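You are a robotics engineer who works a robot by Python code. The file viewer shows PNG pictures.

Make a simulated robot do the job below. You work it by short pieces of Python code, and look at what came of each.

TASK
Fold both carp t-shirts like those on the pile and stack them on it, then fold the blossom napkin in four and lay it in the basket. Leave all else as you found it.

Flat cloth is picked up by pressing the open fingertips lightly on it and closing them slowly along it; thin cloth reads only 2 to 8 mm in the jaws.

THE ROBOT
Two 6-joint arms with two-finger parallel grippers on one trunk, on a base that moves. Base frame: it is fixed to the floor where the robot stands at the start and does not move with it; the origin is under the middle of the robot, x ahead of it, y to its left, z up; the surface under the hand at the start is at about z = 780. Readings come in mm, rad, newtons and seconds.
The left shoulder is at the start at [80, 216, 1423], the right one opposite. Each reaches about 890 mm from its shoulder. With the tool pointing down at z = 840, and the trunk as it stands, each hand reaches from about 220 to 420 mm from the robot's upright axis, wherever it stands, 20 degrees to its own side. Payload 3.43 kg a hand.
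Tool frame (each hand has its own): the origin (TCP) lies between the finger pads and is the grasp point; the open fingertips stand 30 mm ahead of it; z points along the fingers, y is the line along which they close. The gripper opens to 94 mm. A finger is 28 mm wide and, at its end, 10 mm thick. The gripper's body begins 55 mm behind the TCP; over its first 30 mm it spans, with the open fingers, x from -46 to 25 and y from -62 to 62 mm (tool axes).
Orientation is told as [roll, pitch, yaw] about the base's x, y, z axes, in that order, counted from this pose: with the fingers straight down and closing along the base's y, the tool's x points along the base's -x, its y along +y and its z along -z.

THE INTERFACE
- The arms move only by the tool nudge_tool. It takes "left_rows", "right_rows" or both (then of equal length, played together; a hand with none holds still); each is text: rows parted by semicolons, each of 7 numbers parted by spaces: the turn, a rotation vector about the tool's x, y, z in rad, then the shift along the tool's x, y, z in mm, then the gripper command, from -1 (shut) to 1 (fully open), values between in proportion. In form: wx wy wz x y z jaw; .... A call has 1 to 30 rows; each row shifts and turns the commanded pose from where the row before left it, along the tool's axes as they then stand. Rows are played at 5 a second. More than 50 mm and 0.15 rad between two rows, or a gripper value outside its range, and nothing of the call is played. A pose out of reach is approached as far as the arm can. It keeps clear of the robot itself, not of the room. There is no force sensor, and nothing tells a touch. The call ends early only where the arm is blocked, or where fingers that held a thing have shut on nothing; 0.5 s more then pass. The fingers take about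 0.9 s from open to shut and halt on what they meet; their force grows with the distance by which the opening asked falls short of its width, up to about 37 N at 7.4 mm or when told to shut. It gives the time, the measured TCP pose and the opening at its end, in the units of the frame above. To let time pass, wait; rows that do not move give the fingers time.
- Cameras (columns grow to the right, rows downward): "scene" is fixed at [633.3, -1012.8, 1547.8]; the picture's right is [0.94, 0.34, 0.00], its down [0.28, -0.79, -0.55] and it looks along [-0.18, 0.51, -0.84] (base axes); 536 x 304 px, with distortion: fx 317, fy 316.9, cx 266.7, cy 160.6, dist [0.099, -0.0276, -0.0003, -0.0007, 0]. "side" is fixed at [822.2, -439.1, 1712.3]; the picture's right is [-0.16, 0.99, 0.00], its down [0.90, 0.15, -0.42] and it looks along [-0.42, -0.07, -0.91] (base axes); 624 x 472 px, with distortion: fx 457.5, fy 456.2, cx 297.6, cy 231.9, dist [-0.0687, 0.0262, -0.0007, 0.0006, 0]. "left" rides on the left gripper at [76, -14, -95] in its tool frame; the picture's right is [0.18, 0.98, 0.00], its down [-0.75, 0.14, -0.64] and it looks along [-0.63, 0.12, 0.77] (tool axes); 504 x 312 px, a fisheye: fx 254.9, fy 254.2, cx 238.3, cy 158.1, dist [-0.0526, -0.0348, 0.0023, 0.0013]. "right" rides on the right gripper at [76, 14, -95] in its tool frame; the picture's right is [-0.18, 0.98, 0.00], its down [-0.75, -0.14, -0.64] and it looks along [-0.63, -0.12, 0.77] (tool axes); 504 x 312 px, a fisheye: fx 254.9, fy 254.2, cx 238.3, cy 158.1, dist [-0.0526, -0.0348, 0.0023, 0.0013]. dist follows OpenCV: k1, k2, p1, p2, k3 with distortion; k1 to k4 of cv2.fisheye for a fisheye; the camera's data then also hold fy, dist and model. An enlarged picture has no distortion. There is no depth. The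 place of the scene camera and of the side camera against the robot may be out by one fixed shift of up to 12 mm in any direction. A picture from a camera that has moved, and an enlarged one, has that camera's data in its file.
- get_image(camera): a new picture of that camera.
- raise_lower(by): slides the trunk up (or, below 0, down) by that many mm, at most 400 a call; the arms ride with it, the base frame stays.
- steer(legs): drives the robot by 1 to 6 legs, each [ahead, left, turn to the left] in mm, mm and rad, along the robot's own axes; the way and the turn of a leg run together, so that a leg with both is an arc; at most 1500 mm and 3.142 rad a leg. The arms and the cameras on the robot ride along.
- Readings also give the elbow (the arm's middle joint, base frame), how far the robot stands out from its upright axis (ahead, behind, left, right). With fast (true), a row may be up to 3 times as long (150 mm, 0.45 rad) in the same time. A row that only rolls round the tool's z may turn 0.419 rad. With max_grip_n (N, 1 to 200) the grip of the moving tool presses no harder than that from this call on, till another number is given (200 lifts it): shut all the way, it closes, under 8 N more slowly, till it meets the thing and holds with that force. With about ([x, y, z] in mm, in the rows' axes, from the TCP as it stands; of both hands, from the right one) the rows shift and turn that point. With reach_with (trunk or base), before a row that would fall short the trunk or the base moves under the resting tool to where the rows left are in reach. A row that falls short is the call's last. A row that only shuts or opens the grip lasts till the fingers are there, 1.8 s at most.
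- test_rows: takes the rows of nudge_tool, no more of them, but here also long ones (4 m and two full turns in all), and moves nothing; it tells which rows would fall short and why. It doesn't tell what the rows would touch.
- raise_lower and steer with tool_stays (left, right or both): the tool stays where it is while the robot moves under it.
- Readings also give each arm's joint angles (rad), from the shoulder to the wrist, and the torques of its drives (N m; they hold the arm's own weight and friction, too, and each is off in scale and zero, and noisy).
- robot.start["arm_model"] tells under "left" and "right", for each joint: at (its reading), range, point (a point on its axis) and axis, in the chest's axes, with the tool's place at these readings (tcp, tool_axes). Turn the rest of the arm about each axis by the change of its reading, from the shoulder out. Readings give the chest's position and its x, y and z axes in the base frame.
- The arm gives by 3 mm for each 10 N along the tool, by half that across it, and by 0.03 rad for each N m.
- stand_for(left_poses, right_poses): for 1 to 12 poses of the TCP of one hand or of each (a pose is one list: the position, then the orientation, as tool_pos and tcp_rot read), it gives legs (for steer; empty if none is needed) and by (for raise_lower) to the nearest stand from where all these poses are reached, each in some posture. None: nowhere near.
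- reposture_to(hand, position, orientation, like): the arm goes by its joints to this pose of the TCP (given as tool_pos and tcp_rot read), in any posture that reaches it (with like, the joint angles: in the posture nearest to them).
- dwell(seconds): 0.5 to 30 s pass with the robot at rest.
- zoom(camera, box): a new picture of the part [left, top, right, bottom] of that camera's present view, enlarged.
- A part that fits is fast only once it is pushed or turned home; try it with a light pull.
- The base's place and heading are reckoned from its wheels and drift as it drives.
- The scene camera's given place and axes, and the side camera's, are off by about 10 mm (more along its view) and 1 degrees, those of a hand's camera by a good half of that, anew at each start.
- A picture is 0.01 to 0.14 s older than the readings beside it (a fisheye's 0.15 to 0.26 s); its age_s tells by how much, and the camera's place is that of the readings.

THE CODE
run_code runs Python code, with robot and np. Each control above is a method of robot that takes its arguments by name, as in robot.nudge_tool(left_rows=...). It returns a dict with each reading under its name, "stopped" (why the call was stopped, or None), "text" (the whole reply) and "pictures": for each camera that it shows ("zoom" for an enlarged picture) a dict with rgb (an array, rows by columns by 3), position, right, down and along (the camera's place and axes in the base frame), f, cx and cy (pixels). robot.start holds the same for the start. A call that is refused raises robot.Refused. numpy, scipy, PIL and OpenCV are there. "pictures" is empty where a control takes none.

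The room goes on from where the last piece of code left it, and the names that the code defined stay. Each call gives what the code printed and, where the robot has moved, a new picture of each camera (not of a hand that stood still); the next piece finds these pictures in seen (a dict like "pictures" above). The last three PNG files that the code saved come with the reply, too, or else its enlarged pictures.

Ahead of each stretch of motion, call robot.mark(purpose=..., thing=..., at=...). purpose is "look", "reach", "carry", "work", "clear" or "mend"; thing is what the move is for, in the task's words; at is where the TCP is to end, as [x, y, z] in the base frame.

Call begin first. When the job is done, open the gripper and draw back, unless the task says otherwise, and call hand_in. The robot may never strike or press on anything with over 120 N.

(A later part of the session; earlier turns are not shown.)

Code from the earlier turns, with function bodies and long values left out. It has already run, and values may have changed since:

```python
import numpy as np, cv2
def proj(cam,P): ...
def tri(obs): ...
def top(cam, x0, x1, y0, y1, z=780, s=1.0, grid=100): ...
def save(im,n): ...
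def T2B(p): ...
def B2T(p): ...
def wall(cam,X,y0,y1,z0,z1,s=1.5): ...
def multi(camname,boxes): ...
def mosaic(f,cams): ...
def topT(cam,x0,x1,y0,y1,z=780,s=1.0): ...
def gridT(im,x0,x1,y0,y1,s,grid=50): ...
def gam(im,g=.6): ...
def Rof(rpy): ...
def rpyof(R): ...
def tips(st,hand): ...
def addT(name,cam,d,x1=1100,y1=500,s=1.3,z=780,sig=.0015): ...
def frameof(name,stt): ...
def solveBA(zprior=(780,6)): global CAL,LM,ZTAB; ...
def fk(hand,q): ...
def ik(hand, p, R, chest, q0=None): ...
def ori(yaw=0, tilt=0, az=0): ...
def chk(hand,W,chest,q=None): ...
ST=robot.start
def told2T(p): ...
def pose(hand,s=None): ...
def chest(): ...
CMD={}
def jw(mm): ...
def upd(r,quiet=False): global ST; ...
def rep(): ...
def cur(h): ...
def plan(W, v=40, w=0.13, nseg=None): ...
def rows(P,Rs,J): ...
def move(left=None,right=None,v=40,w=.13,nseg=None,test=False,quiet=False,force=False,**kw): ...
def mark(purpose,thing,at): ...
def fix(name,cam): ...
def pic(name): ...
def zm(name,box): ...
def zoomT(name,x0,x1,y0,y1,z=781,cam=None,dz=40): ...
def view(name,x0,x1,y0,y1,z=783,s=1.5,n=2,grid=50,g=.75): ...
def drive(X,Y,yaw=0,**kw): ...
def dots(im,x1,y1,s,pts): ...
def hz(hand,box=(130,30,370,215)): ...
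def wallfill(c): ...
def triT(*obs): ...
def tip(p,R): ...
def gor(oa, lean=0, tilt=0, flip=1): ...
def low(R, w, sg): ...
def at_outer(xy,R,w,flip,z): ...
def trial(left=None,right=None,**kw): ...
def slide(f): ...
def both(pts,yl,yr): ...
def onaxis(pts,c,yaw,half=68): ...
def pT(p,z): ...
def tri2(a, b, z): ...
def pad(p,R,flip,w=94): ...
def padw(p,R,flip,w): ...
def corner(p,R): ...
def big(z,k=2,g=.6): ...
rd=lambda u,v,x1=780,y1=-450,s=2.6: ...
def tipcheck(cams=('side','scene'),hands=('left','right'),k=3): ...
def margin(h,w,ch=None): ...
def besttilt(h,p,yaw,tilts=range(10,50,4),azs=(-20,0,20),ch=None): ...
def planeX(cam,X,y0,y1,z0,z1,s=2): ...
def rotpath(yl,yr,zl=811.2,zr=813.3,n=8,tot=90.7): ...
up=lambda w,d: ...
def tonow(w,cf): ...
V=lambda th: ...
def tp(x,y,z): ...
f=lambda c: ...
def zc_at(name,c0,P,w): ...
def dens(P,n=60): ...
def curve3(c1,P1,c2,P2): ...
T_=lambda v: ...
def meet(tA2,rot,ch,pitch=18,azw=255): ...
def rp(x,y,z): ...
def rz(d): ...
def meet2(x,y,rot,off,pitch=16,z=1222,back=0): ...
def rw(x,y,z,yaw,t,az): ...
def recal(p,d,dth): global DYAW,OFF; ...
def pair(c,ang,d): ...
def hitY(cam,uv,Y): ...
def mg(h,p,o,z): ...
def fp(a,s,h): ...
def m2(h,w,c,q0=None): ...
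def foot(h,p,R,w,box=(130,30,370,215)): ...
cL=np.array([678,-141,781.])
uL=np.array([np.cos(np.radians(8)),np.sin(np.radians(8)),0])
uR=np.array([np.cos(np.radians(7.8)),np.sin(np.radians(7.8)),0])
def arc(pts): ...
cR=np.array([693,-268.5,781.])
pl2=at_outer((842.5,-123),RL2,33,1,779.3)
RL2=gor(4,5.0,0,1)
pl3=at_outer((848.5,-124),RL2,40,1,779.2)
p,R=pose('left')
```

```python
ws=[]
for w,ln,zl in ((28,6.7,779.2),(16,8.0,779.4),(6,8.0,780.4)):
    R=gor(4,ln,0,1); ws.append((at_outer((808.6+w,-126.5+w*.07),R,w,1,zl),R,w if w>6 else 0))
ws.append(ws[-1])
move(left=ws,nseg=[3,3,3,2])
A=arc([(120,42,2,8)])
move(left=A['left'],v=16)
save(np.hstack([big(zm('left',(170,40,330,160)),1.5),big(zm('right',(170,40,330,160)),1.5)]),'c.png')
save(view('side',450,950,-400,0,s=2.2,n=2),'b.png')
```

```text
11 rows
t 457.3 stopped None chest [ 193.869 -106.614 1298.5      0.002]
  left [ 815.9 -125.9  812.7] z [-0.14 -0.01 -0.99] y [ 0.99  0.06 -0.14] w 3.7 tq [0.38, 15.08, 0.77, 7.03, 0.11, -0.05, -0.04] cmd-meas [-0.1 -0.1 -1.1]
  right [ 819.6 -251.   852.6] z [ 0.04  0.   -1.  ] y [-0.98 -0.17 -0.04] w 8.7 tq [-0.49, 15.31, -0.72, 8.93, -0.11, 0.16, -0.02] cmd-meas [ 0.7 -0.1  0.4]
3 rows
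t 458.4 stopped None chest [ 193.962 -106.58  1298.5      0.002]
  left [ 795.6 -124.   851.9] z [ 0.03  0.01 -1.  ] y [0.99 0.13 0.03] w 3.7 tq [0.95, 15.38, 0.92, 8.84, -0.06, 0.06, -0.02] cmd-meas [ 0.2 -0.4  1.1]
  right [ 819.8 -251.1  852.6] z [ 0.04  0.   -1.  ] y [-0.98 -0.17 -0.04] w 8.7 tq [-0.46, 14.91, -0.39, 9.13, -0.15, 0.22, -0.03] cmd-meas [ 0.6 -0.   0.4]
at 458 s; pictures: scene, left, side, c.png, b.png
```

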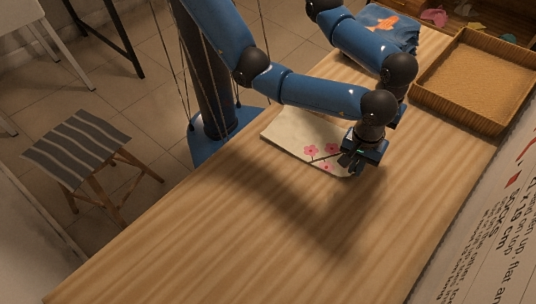

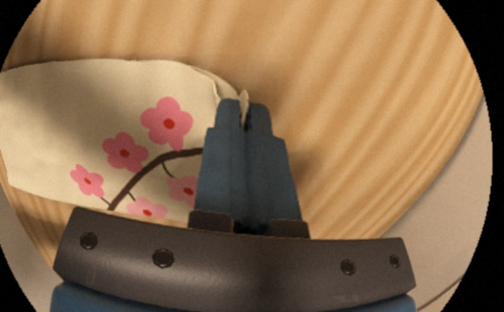

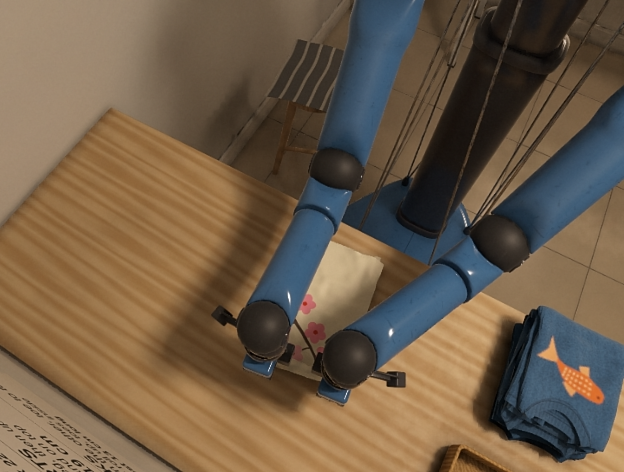

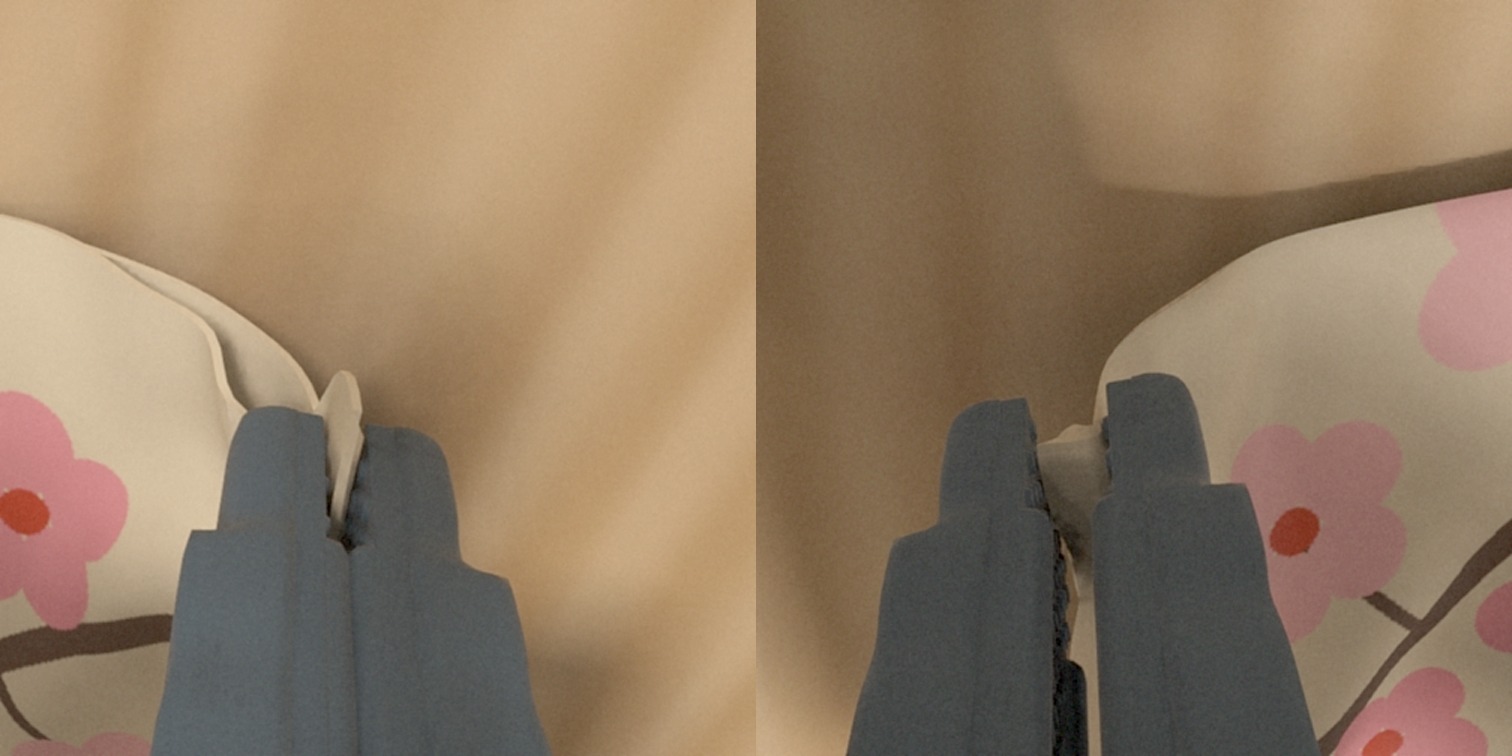

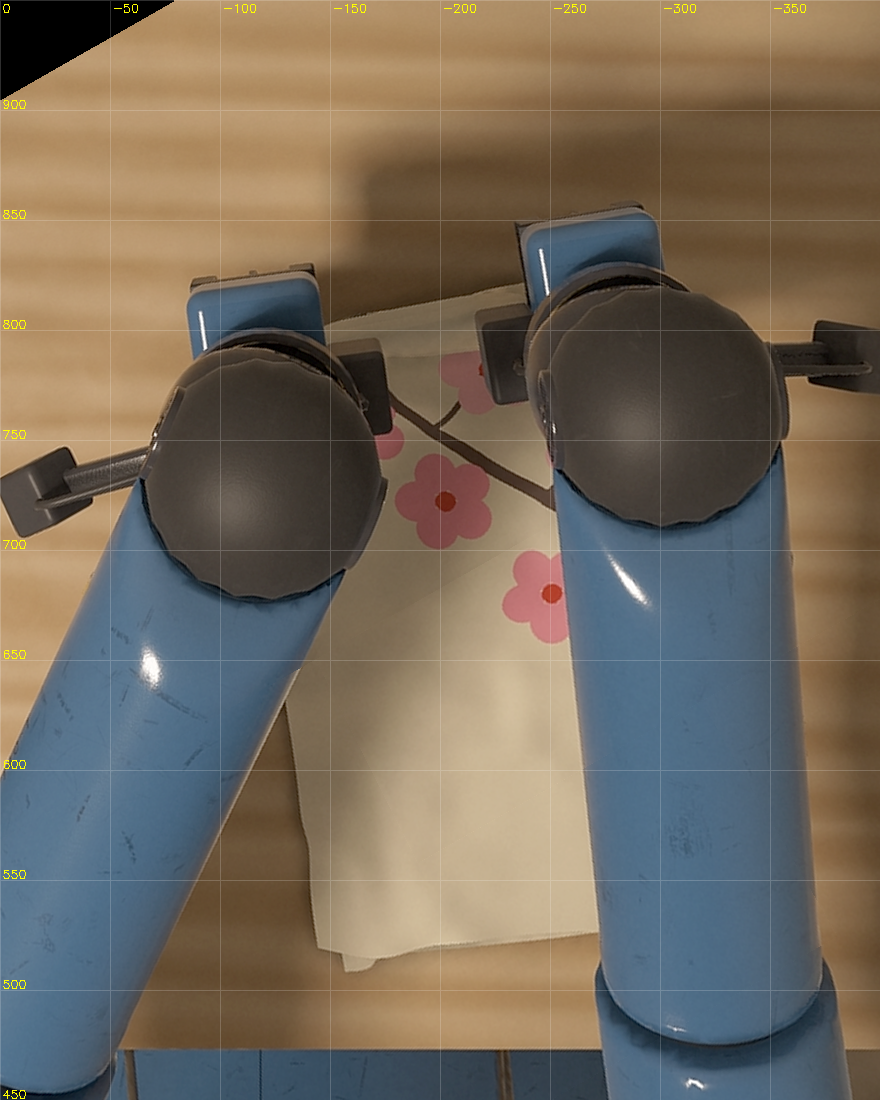

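```python
def arc(pts):
    return dict(left=[tip(cL+s*.965*uL+[0,0,h],ori(-90+y,t,y))+(0,) for s,h,t,y in pts],right=[tip(cR+s*1.045*uR+[0,0,h],ori(90+y,t,y))+(0,) for s,h,t,y in pts])
mark('work','blossom napkin',(530,-226,826))
A=arc([(72,92,10,8.5),(0,110,19,8),(-68,88,24,7),(-112,50,25,6),(-130,27,25,5)])
move(**A,v=[22,24,24,20,12])
save(view('side',450,800,-380,-60,s=3,n=2),'a.png')
save(view('scene',450,800,-380,-60,s=3,n=2),'b.png')
save(np.hstack([hz('left',(100,10,400,240)),hz('right',(100,10,400,240))]),'c.png')
```

```text
19 rows
t 462.8 stopped None chest [ 193.997 -106.673 1298.5      0.002]
  left [ 540.6 -157.9  834. ] z [ 0.42  0.04 -0.91] y [0.9  0.08 0.42] w 3.7 tq [0.99, 6.61, 1.12, 9.54, -0.35, 0.28, -0.07] cmd-meas [ 0.5 -1.7  1.2]
  right [ 545.5 -289.4  833.4] z [ 0.42  0.04 -0.9 ] y [-0.9  -0.08 -0.43] w 8.7 tq [-0.18, 0.55, -0.42, 9.51, -0.13, 0.74, -0.15] cmd-meas [0.2 1.3 1.8]
at 463 s; pictures: scene, right, left, side, a.png, b.png, c.png
```

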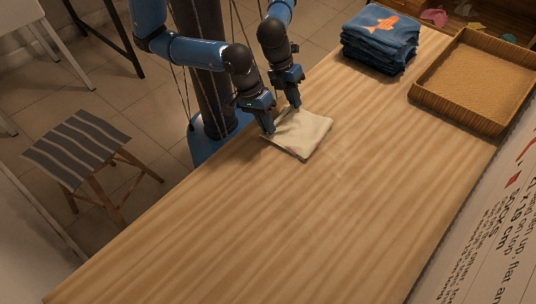

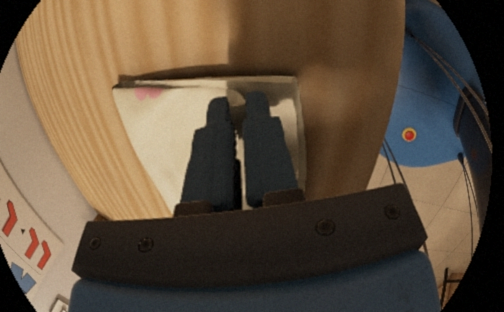

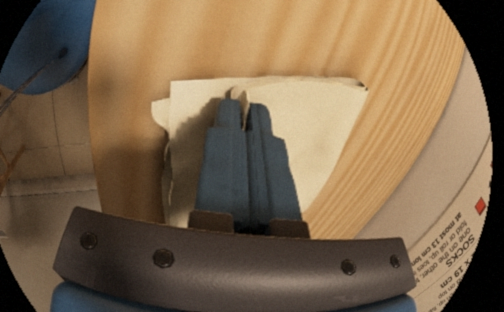

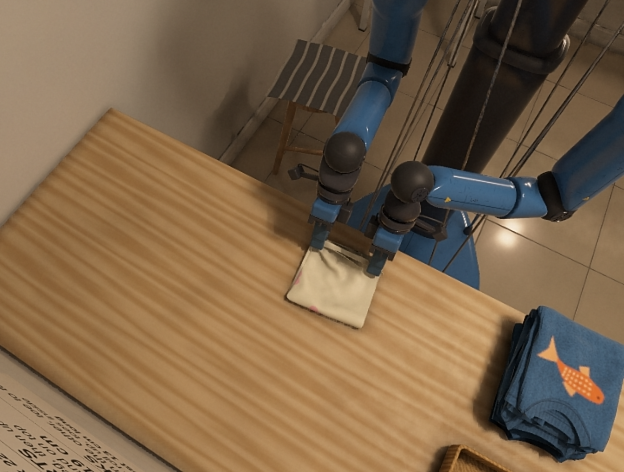

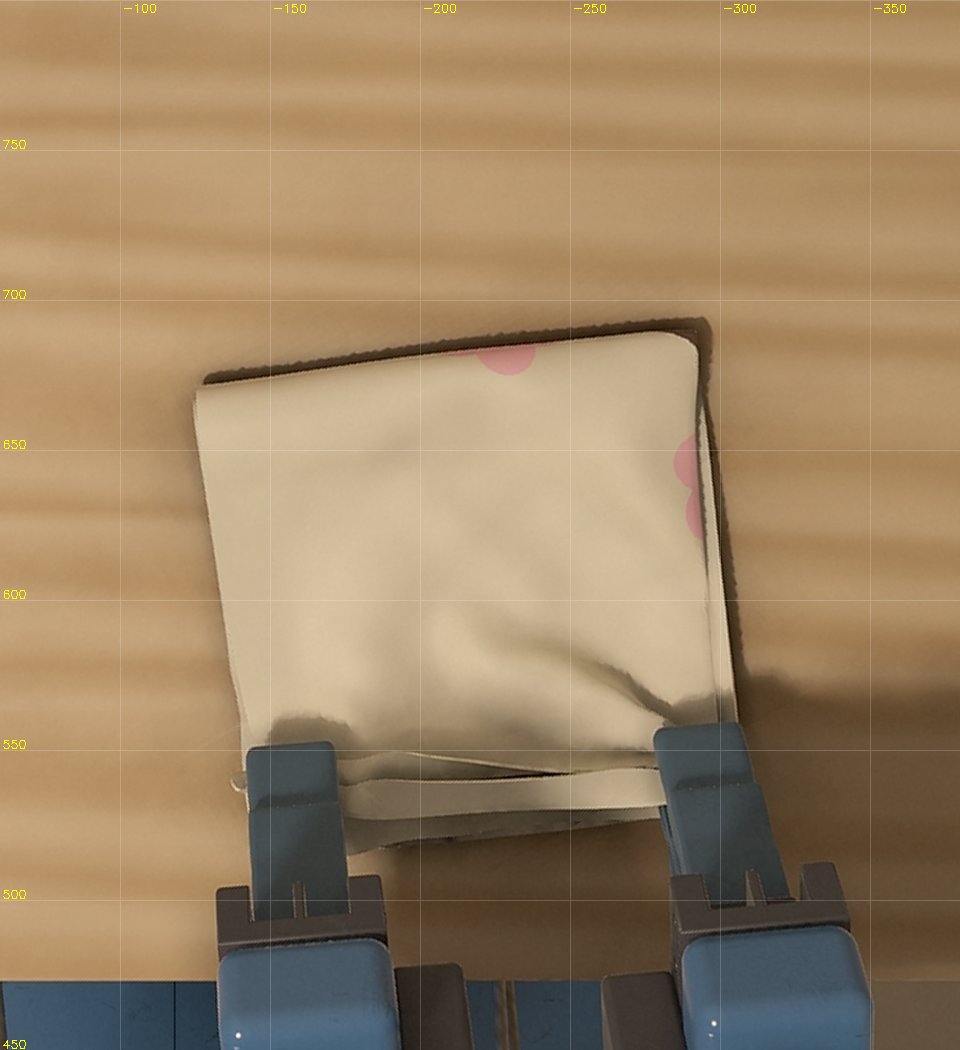

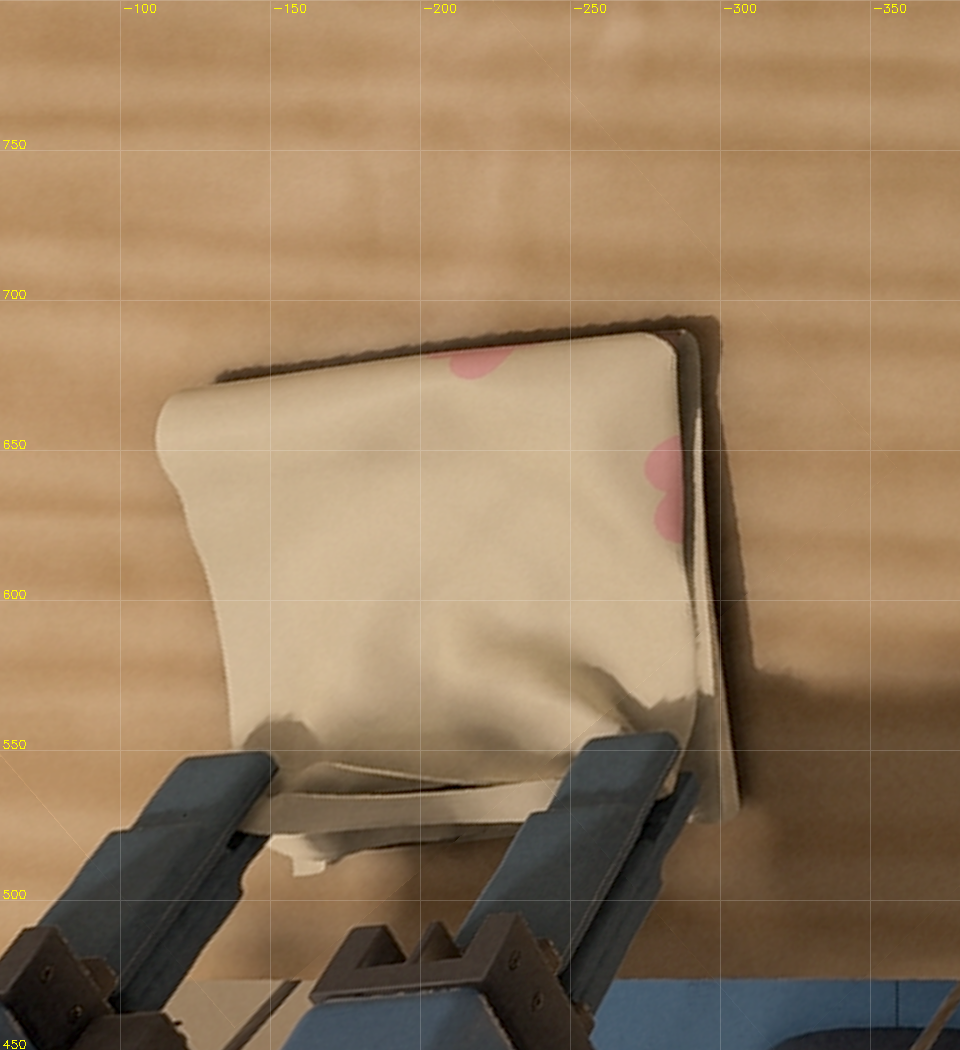

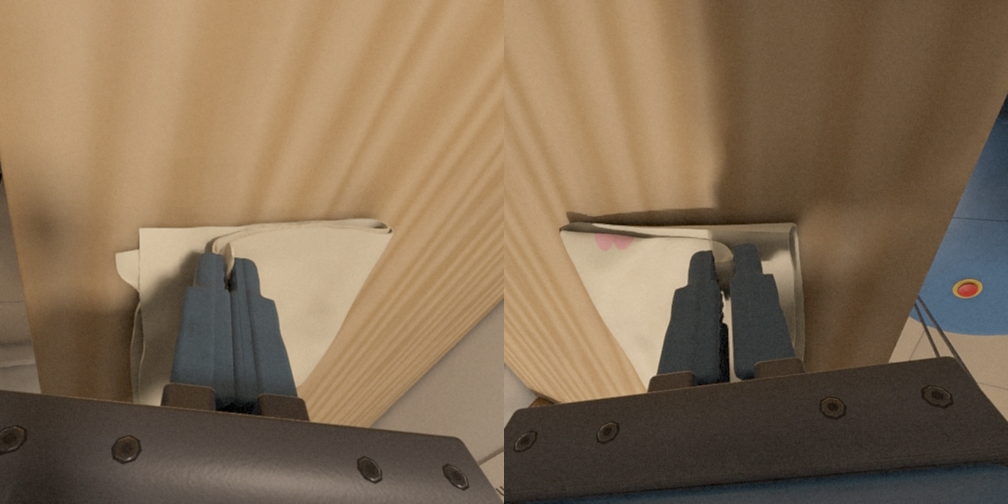

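```python
def rel(pts):
    d={}
    for h,c,fl,yw in (('left',np.array([554.5,-157,781.]),1,-85),('right',np.array([561,-288,781.]),-1,95)):
        d[h]=[]
        for s,hh,t,w,cmd in pts:
            R=ori(yw,t,5); ww=max(w,3.7 if h=='left' else 8.7)
            d[h].append(pad(c+s*np.array([.996,.087,0])+[0,0,hh],R,fl,ww)+(cmd,))
    return d
mark('clear','blossom napkin',(495,-227,845))
A=rel([(-3,21,22,0,0),(-4,20,15,24,24),(-5,19,14,24,24),(-32,18,12,24,24),(-48,30,11,26,26)])
move(**A,nseg=[1,2,2,4,2])
save(view('side',450,800,-380,-60,s=3,n=2),'a.png')
save(view('scene',450,800,-380,-60,s=3,n=2),'b.png')
save(np.hstack([hz('left',(100,10,400,240)),hz('right',(100,10,400,240))]),'c.png')
```

```text
11 rows
t 465.8 stopped None chest [ 193.809 -106.742 1298.5      0.002]
  left [ 486.6 -160.6  837.1] z [ 0.19  0.02 -0.98] y [0.98 0.08 0.19] w 26.7 tq [0.72, 6.4, 1.13, 8.91, -0.25, 0.14, 0.01] cmd-meas [ 1.7 -2.2  0.9]
  right [ 494.  -295.8  836.7] z [ 0.19  0.02 -0.98] y [-0.98 -0.09 -0.2 ] w 26.7 tq [-0.35, 0.41, -0.61, 8.75, -0.12, 0.45, -0.08] cmd-meas [0.7 2.  1.3]
at 466 s; pictures: scene, right, left, side, a.png, b.png, c.png
```

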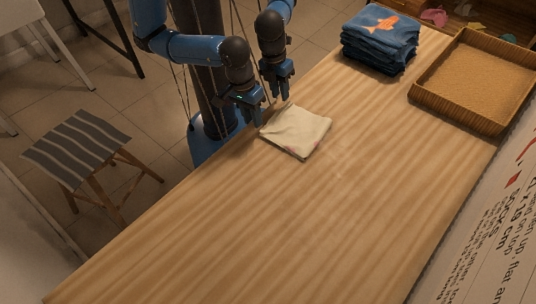

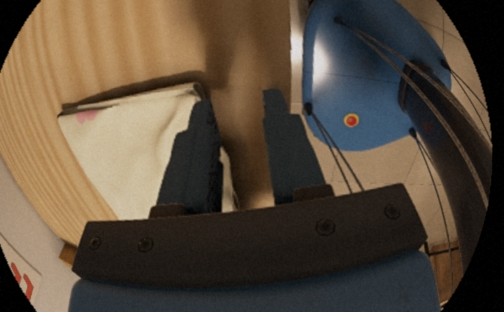

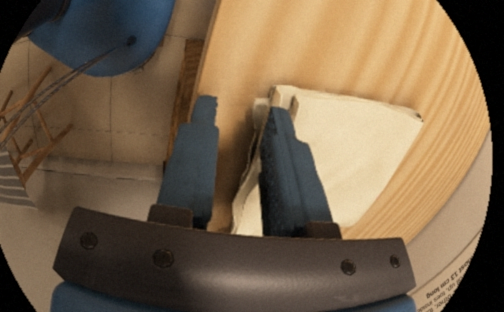

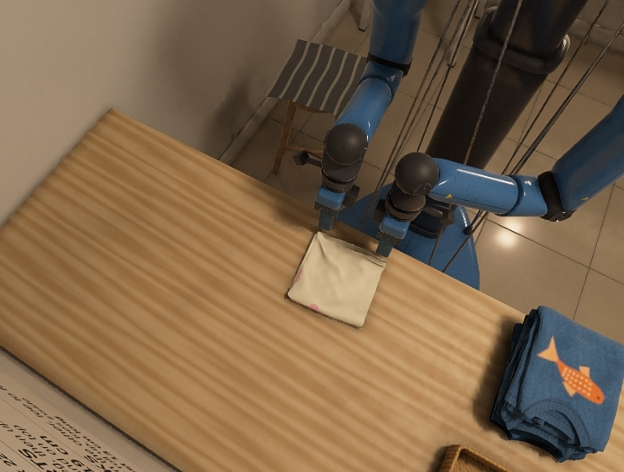

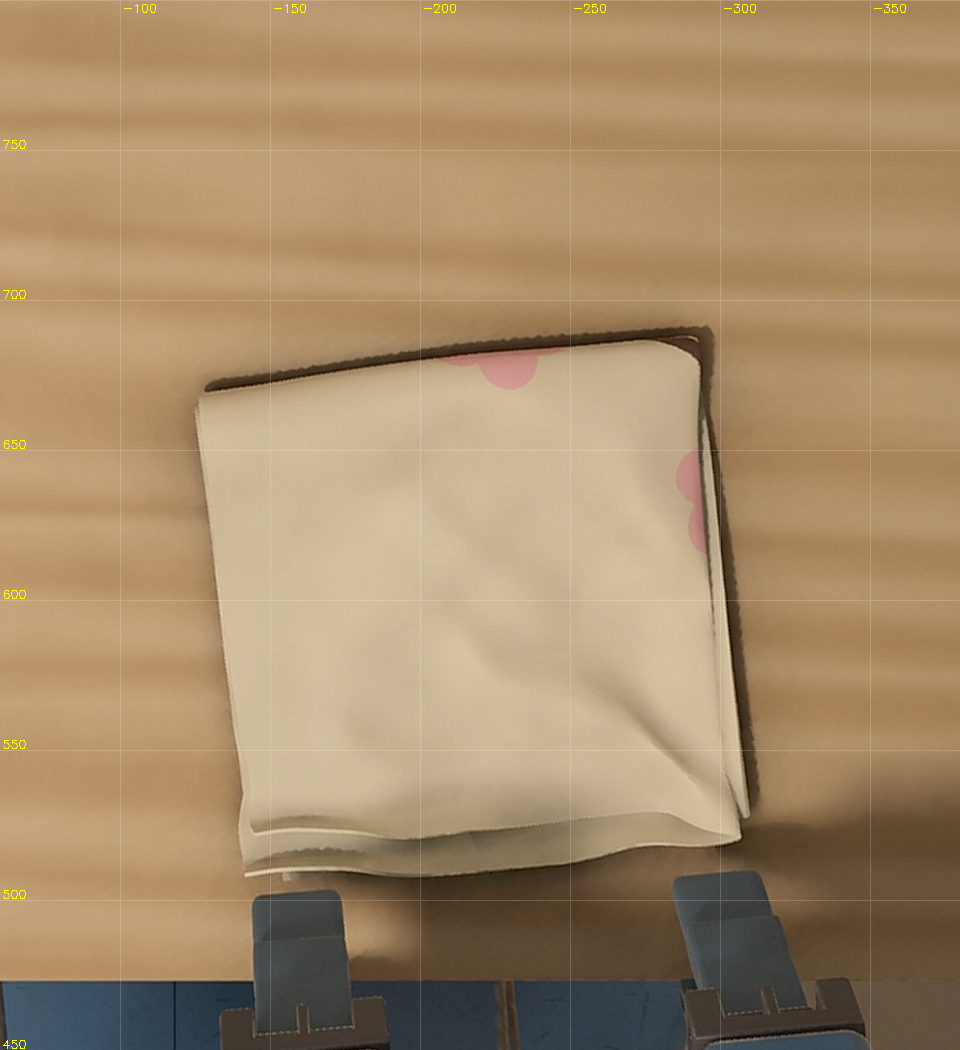

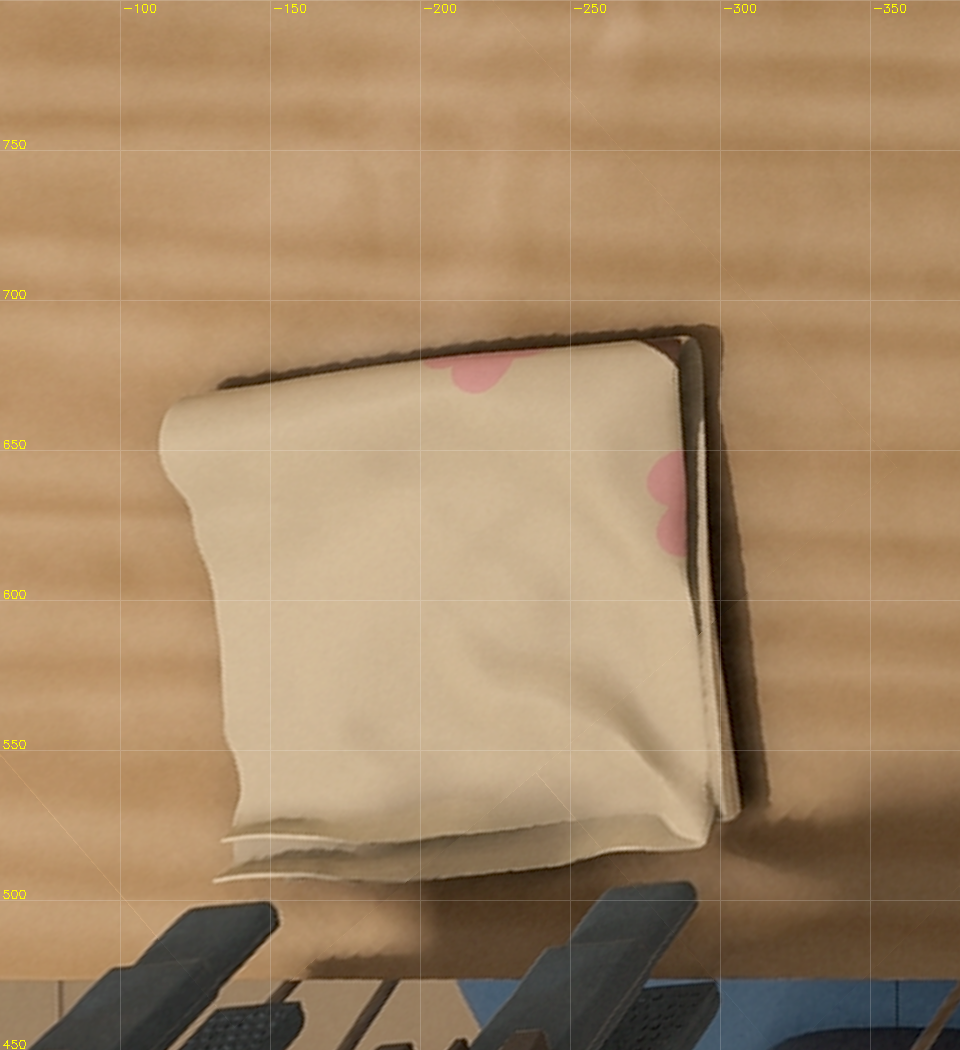

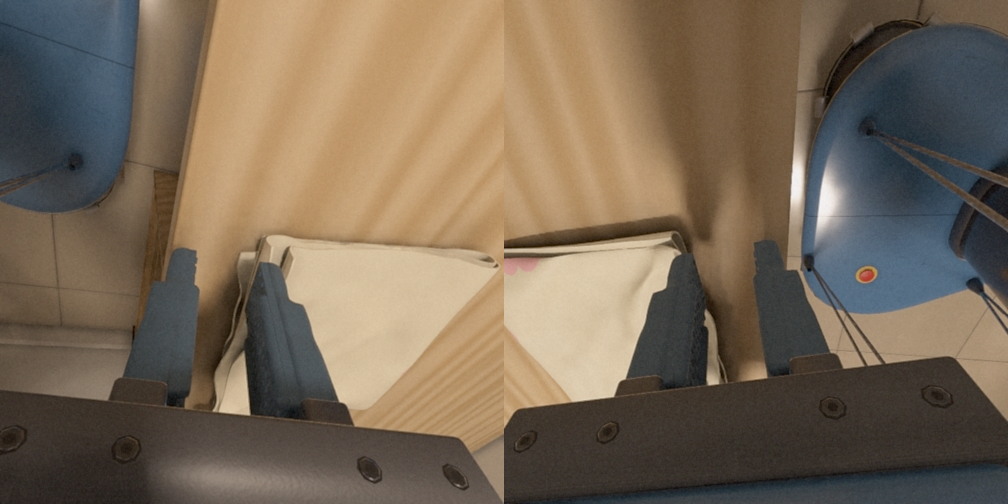

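```python
cs=pic('side'); cc=pic('scene')
save(view('scene',700,1100,60,500,z=841,s=2.2,n=2),'a.png')
save(view('scene',700,1100,60,500,z=786,s=2.2,n=2),'b.png')
z=zm('scene',(395,15,536,145)); save(big(z,2.2,.7),'c.png')
print(B2T(cc['position']),B2T(cs['position']))
```

```text
[ 938.8 -727.1 1545.4] [ 919.6 -132.9 1709.9]
at 466 s; pictures: a.png, b.png, c.png
```

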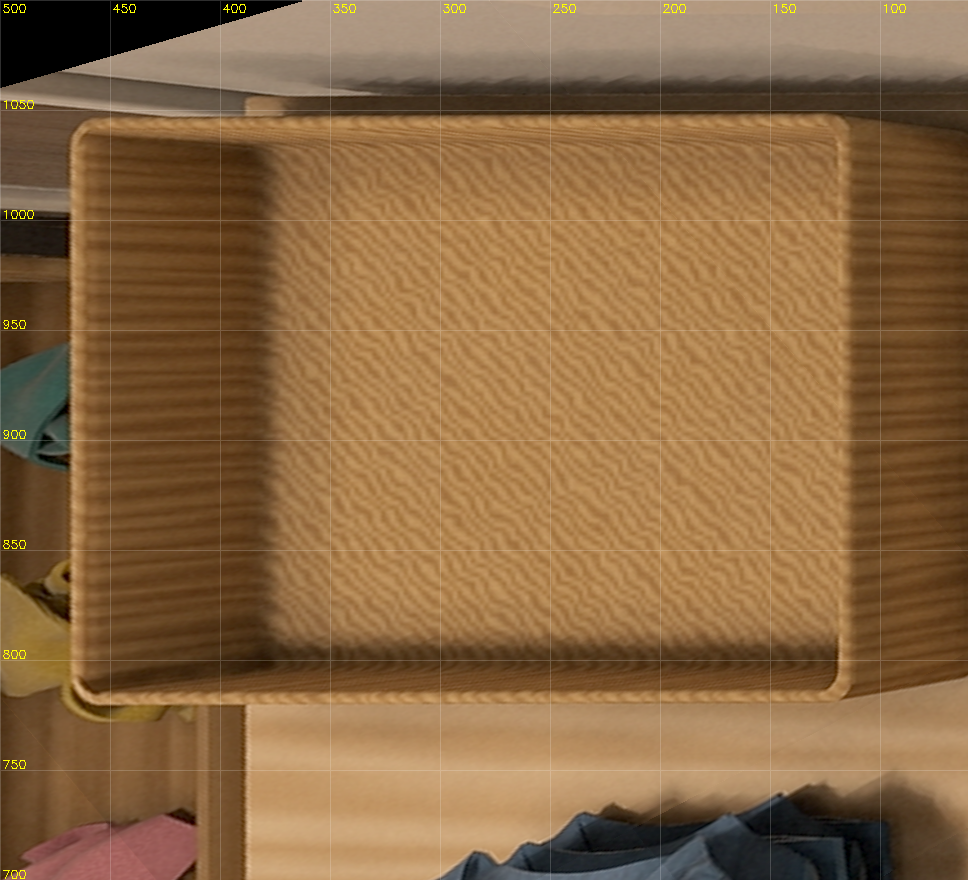

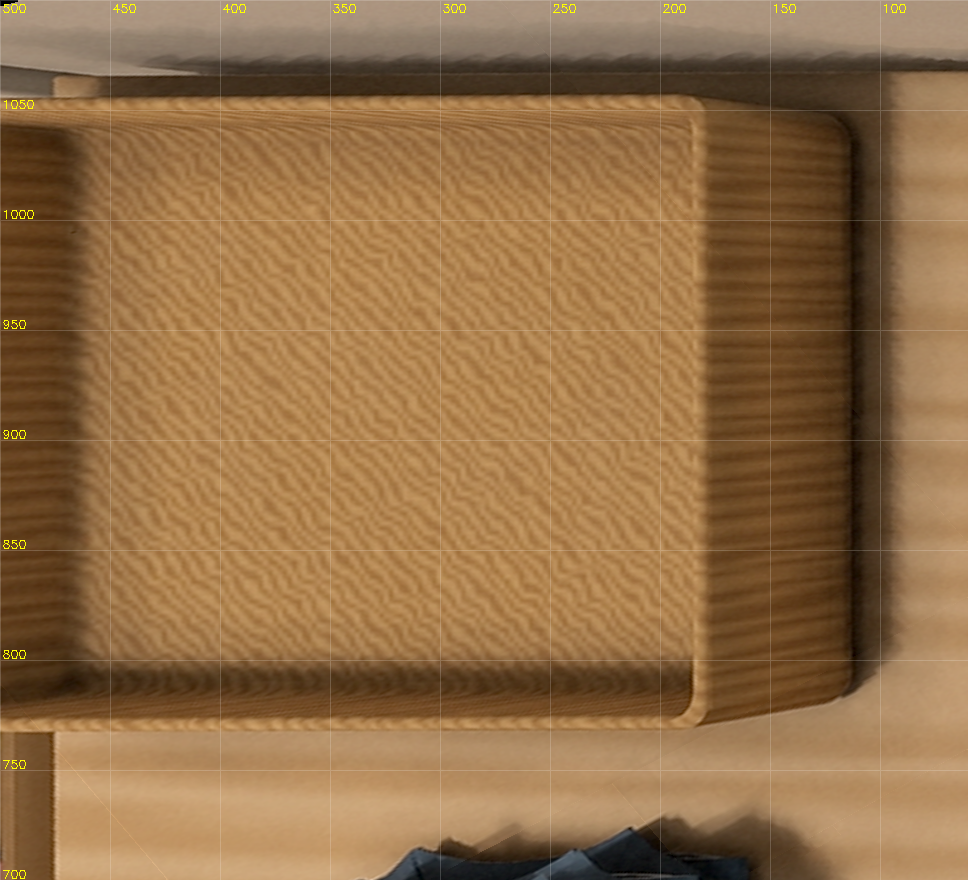

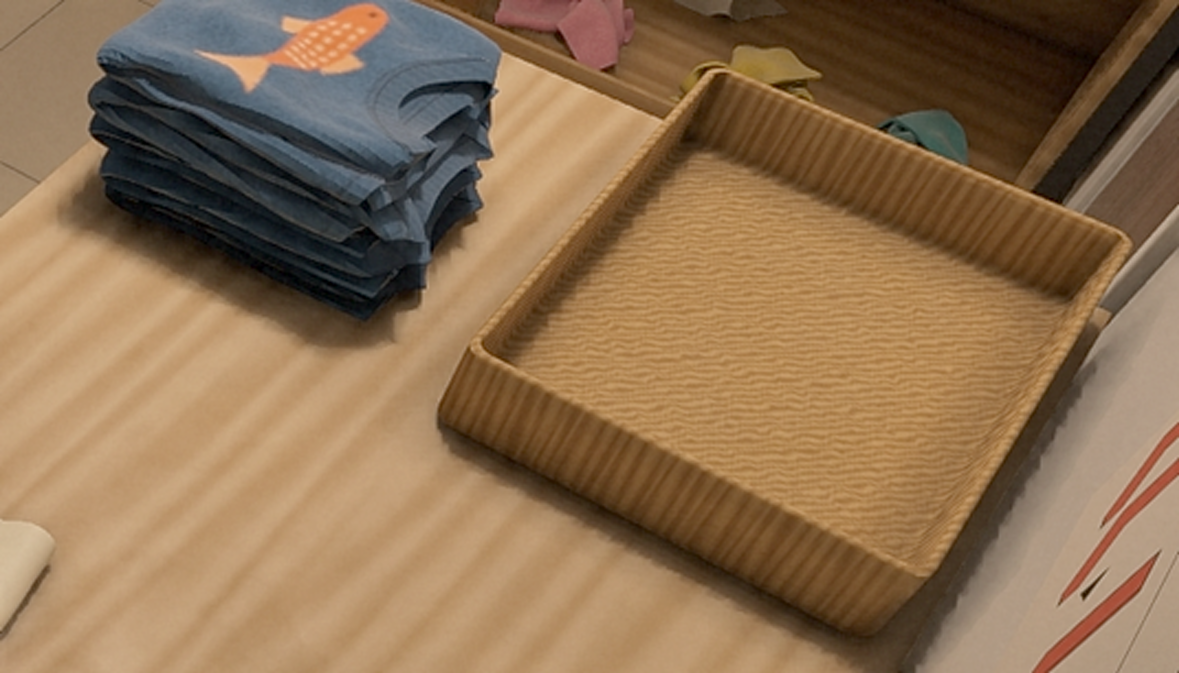

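```python
RL=gor(6,10,0,1); RR=gor(6,10,0,-1)
pl=at_outer((677,-143),RL,32,1,780); pr=at_outer((691,-272),RR,32,-1,780); print(pl,pr)
for cz in (1298,1340,1380,1420):
    c=(194,-106,cz,0)
    print(cz,'pinch',m2('left',(pl,RL),c),m2('right',(pr,RR),c),'above',m2('left',(pl+[0,0,35],RL),c),m2('right',(pr+[0,0,35],RR),c),
      'lift',[(m2('left',tip((x,-143,z),ori(-90,t)),c),m2('right',tip((x,-272,z),ori(90,t)),c)) for x,z,t in((640,900,15),(700,960,30),(800,1040,45),(850,1060,45))])
yl,yr=300,170
for bx,by,yw in ((194,120,0),(194,100,.17),(194,160,0)):
  for cz in (1380,1340,1300,1260,1220):
    c=(bx,by,cz,yw)
    f=lambda x,z,t:(m2('left',tip((x,yl,z),ori(-90,t)),c),m2('right',tip((x,yr,z),ori(90,t)),c))
    print(c,'over',f(900,1040,40),'| noflip',f(870,935,30),f(975,797,25),f(975,797,35),'| flip',f(1015,935,40),f(865,797,15))
```

```text
[ 666.51  -144.103  813.712] [ 680.51  -273.103  813.712]
1298 pinch 0.07 -0.07 above -0.07 -0.29 lift [(-0.06, -0.08), (0.09, 0.08), (0.29, 0.26), (0.34, 0.28)]
1340 pinch 0.2 0.09 above 0.09 -0.03 lift [(0.09, 0.09), (0.21, 0.23), (0.4, 0.39), (0.43, 0.39)]
1380 pinch 0.33 0.22 above 0.21 0.11 lift [(0.21, 0.22), (0.32, 0.36), (0.5, 0.46), (0.53, 0.51)]
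1420 pinch 0.48 0.35 above 0.35 0.23 lift [(0.33, 0.35), (0.44, 0.47), (0.6, 0.53), (0.63, 0.62)]
(194, 120, 1380, 0) over (0.53, 0.59) | noflip (0.59, 0.65) (-0.21, -0.62) (-0.05, -0.49) | flip (0.84, -0.14) (0.79, -0.06)
(194, 120, 1340, 0) over (0.43, 0.5) | noflip (0.48, 0.55) (-0.03, -0.44) (0.63, -0.3) | flip (0.96, -0.01) (0.65, 0.55)
(194, 120, 1300, 0) over (0.33, 0.41) | noflip (0.37, 0.45) (0.6, -0.29) (0.84, -0.13) | flip (0.85, 0.54) (0.52, 0.67)
(194, 120, 1260, 0) over (0.24, 0.33) | noflip (0.27, 0.35) (0.79, -0.16) (0.94, 0.35) | flip (0.75, 0.68) (0.4, 0.54)
(194, 120, 1220, 0) over (0.15, 0.26) | noflip (0.17, 0.26) (0.7, -0.05) (0.82, 0.63) | flip (0.66, 0.76) (0.29, 0.43)
(194, 100, 1380, 0.17) over (0.6, 0.52) | noflip (0.65, 0.59) (-0.49, -0.38) (-0.34, -0.26) | flip (0.33, 0.57) (0.57, 0.64)
(194, 100, 1340, 0.17) over (0.5, 0.43) | noflip (0.54, 0.48) (-0.31, -0.21) (-0.14, -0.06) | flip (0.62, 0.75) (0.75, 0.7)
(194, 100, 1300, 0.17) over (0.41, 0.34) | noflip (0.44, 0.38) (-0.16, -0.06) (0.4, 0.56) | flip (0.77, 0.87) (0.61, 0.57)
(194, 100, 1260, 0.17) over (0.32, 0.26) | noflip (0.34, 0.28) (-0.03, 0.5) (0.69, 0.78) | flip (0.86, 0.77) (0.49, 0.45)
(194, 100, 1220, 0.17) over (0.24, 0.18) | noflip (0.24, 0.19) (0.53, 0.7) (0.84, 0.84) | flip (0.78, 0.68) (0.38, 0.34)
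(194, 160, 1380, 0) over (0.54, 0.57) | noflip (0.59, 0.63) (-0.23, -0.5) (-0.08, -0.37) | flip (0.8, -0.01) (0.8, 0.46)
(194, 160, 1340, 0) over (0.43, 0.48) | noflip (0.48, 0.52) (-0.06, -0.33) (0.58, -0.17) | flip (0.94, 0.58) (0.65, 0.74)
(194, 160, 1300, 0) over (0.33, 0.39) | noflip (0.37, 0.42) (0.55, -0.18) (0.81, 0.18) | flip (0.86, 0.73) (0.53, 0.62)
(194, 160, 1260, 0) over (0.24, 0.3) | noflip (0.27, 0.33) (0.76, -0.05) (0.95, 0.63) | flip (0.76, 0.83) (0.41, 0.49)
(194, 160, 1220, 0) over (0.16, 0.23) | noflip (0.17, 0.23) (0.71, 0.48) (0.83, 0.8) | flip (0.66, 0.76) (0.3, 0.38)
at 466 s; pictures: none, as the robot has not moved
```

```python
RL=gor(7,8,0,1); RR=gor(5.5,8,0,-1)
pl=at_outer((677,-144),RL,30,1,779.9); pr=at_outer((692,-273),RR,30,-1,779.9); print(pl,pr)
mark('reach','blossom napkin',(pl+pr)/2)
r=robot.raise_lower(by=45);CMD.clear();upd(r)
move(left=[((600,-151,866),gor(6,-2,0,1),30),(pl+[0,0,26],gor(7,6,0,1),30)],right=[((610,-282,866),gor(5,-2,0,-1),30),(pr+[0,0,26],gor(5.5,6,0,-1),30)],v=[36,24])
save(np.hstack([foot('left',pl,RL,30),foot('right',pr,RR,30)]),'a.png')
```

```text
[ 666.401 -145.301  812.809] [ 681.37  -274.024  812.809]
t 467.0 stopped None chest [ 193.997 -106.673 1343.5      0.002]
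  left [ 487.  -160.9  881.4] z [ 0.19  0.02 -0.98] y [0.98 0.08 0.19] w 26.7 tq [0.62, 6.37, 1.02, 9.07, -0.2, 0.1, -0.05] 
  right [ 494.4 -295.9  880.9] z [ 0.19  0.02 -0.98] y [-0.98 -0.09 -0.19] w 26.7 tq [-0.4, 0.56, -0.71, 9.26, -0.11, 0.33, -0.05] 
8 rows
t 469.7 stopped None chest [ 193.869 -106.614 1343.5      0.002]
  left [ 667.3 -144.6  838.3] z [-0.11 -0.02 -0.99] y [ 0.99  0.12 -0.11] w 29.8 tq [0.35, 12.13, 1.15, 8.5, 0.04, 0.06, 0.05] cmd-meas [-0.9 -0.7  0.5]
  right [ 681.1 -274.1  839.8] z [-0.1  -0.01 -0.99] y [-0.99 -0.09  0.1 ] w 29.8 tq [-0.07, 9.86, -0.6, 9.04, -0.12, -0.12, -0.08] cmd-meas [ 0.2  0.1 -1. ]
at 470 s; pictures: scene, right, left, side, a.png
```

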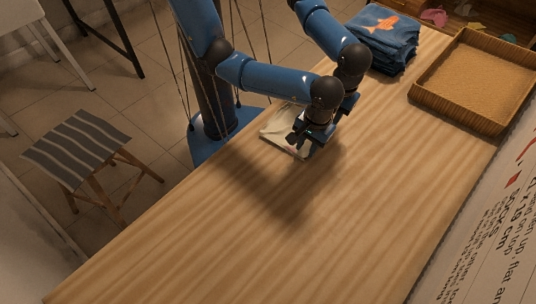

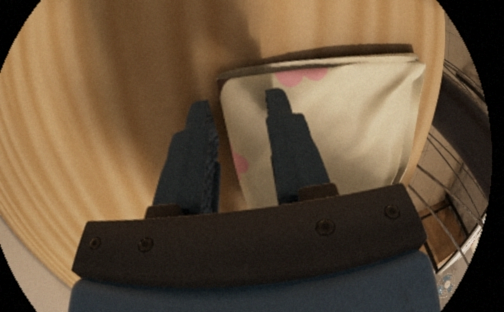

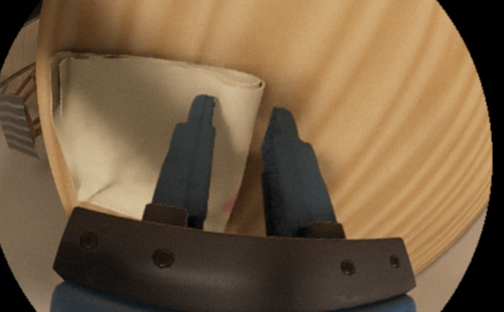

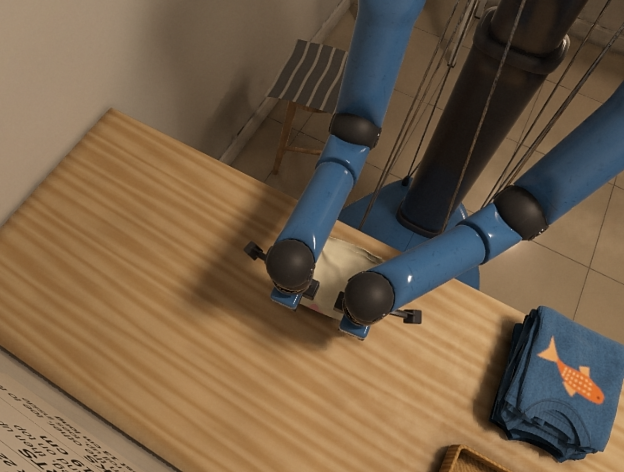

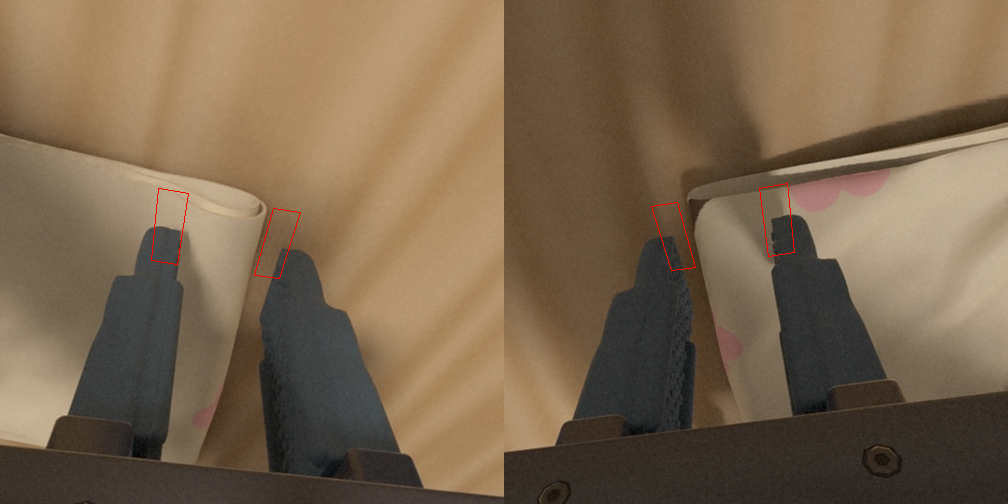

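```python
pl=at_outer((678.5,-144),RL,32,1,780.3); pr=at_outer((693.5,-273),RR,32,-1,780.3)
move(left=[(pl,RL,32)],right=[(pr,RR,32)],v=12,quiet=True)
mark('carry','blossom napkin',(855,236,826))
u6=np.array([.994,.11,0])
move(left=[(pl-11*u6+[0,0,1.2],RL,0)]*2,right=[(pr-11*u6+[0,0,1.2],RR,0)]*2,nseg=[6,2])
move(left=[tip((655,-146,835),ori(-84,4,6))+(0,)],right=[tip((669,-275,835),ori(96,4,6))+(0,)],v=18)
save(np.hstack([big(zm('left',(130,20,350,185)),1.5),big(zm('right',(150,20,370,185)),1.5)]),'c.png')
z1=zc_at('scene',cc,(620,-220,800),110); save(big(z1,2.2,.7),'a.png')
```

```text
8 rows
t 473.6 stopped None chest [ 193.834 -106.52  1343.5      0.002]
  left [ 656.6 -146.3  815.6] z [-0.14 -0.02 -0.99] y [ 0.98  0.12 -0.14] w 9.0 tq [0.54, 9.74, 1.21, 7.04, 0.14, -0.14, 0.02] cmd-meas [-0.6 -0.4 -1.1]
  right [ 671.7 -274.7  815.5] z [-0.14 -0.01 -0.99] y [-0.99 -0.09  0.14] w 7.8 tq [-0.05, 9.45, -0.6, 7.86, -0.21, -0.17, -0.05] cmd-meas [-0.7 -0.7 -1. ]
3 rows
t 475.0 stopped None chest [ 193.997 -106.673 1343.5      0.002]
  left [ 653.2 -145.5  864.7] z [ 0.07  0.   -1.  ] y [0.99 0.1  0.07] w 8.4 tq [1.04, 10.71, 1.1, 8.62, -0.03, 0.13, -0.02] cmd-meas [-0.3 -0.7  0.2]
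  right [ 667.6 -274.7  865.8] z [ 0.07  0.01 -1.  ] y [-0.99 -0.1  -0.07] w 7.4 tq [0.24, 8.43, -0.64, 8.29, -0.05, 0.35, -0.12] cmd-meas [-0.7 -0.6 -0.9]
at 475 s; pictures: scene, right, left, side, c.png, a.png
```

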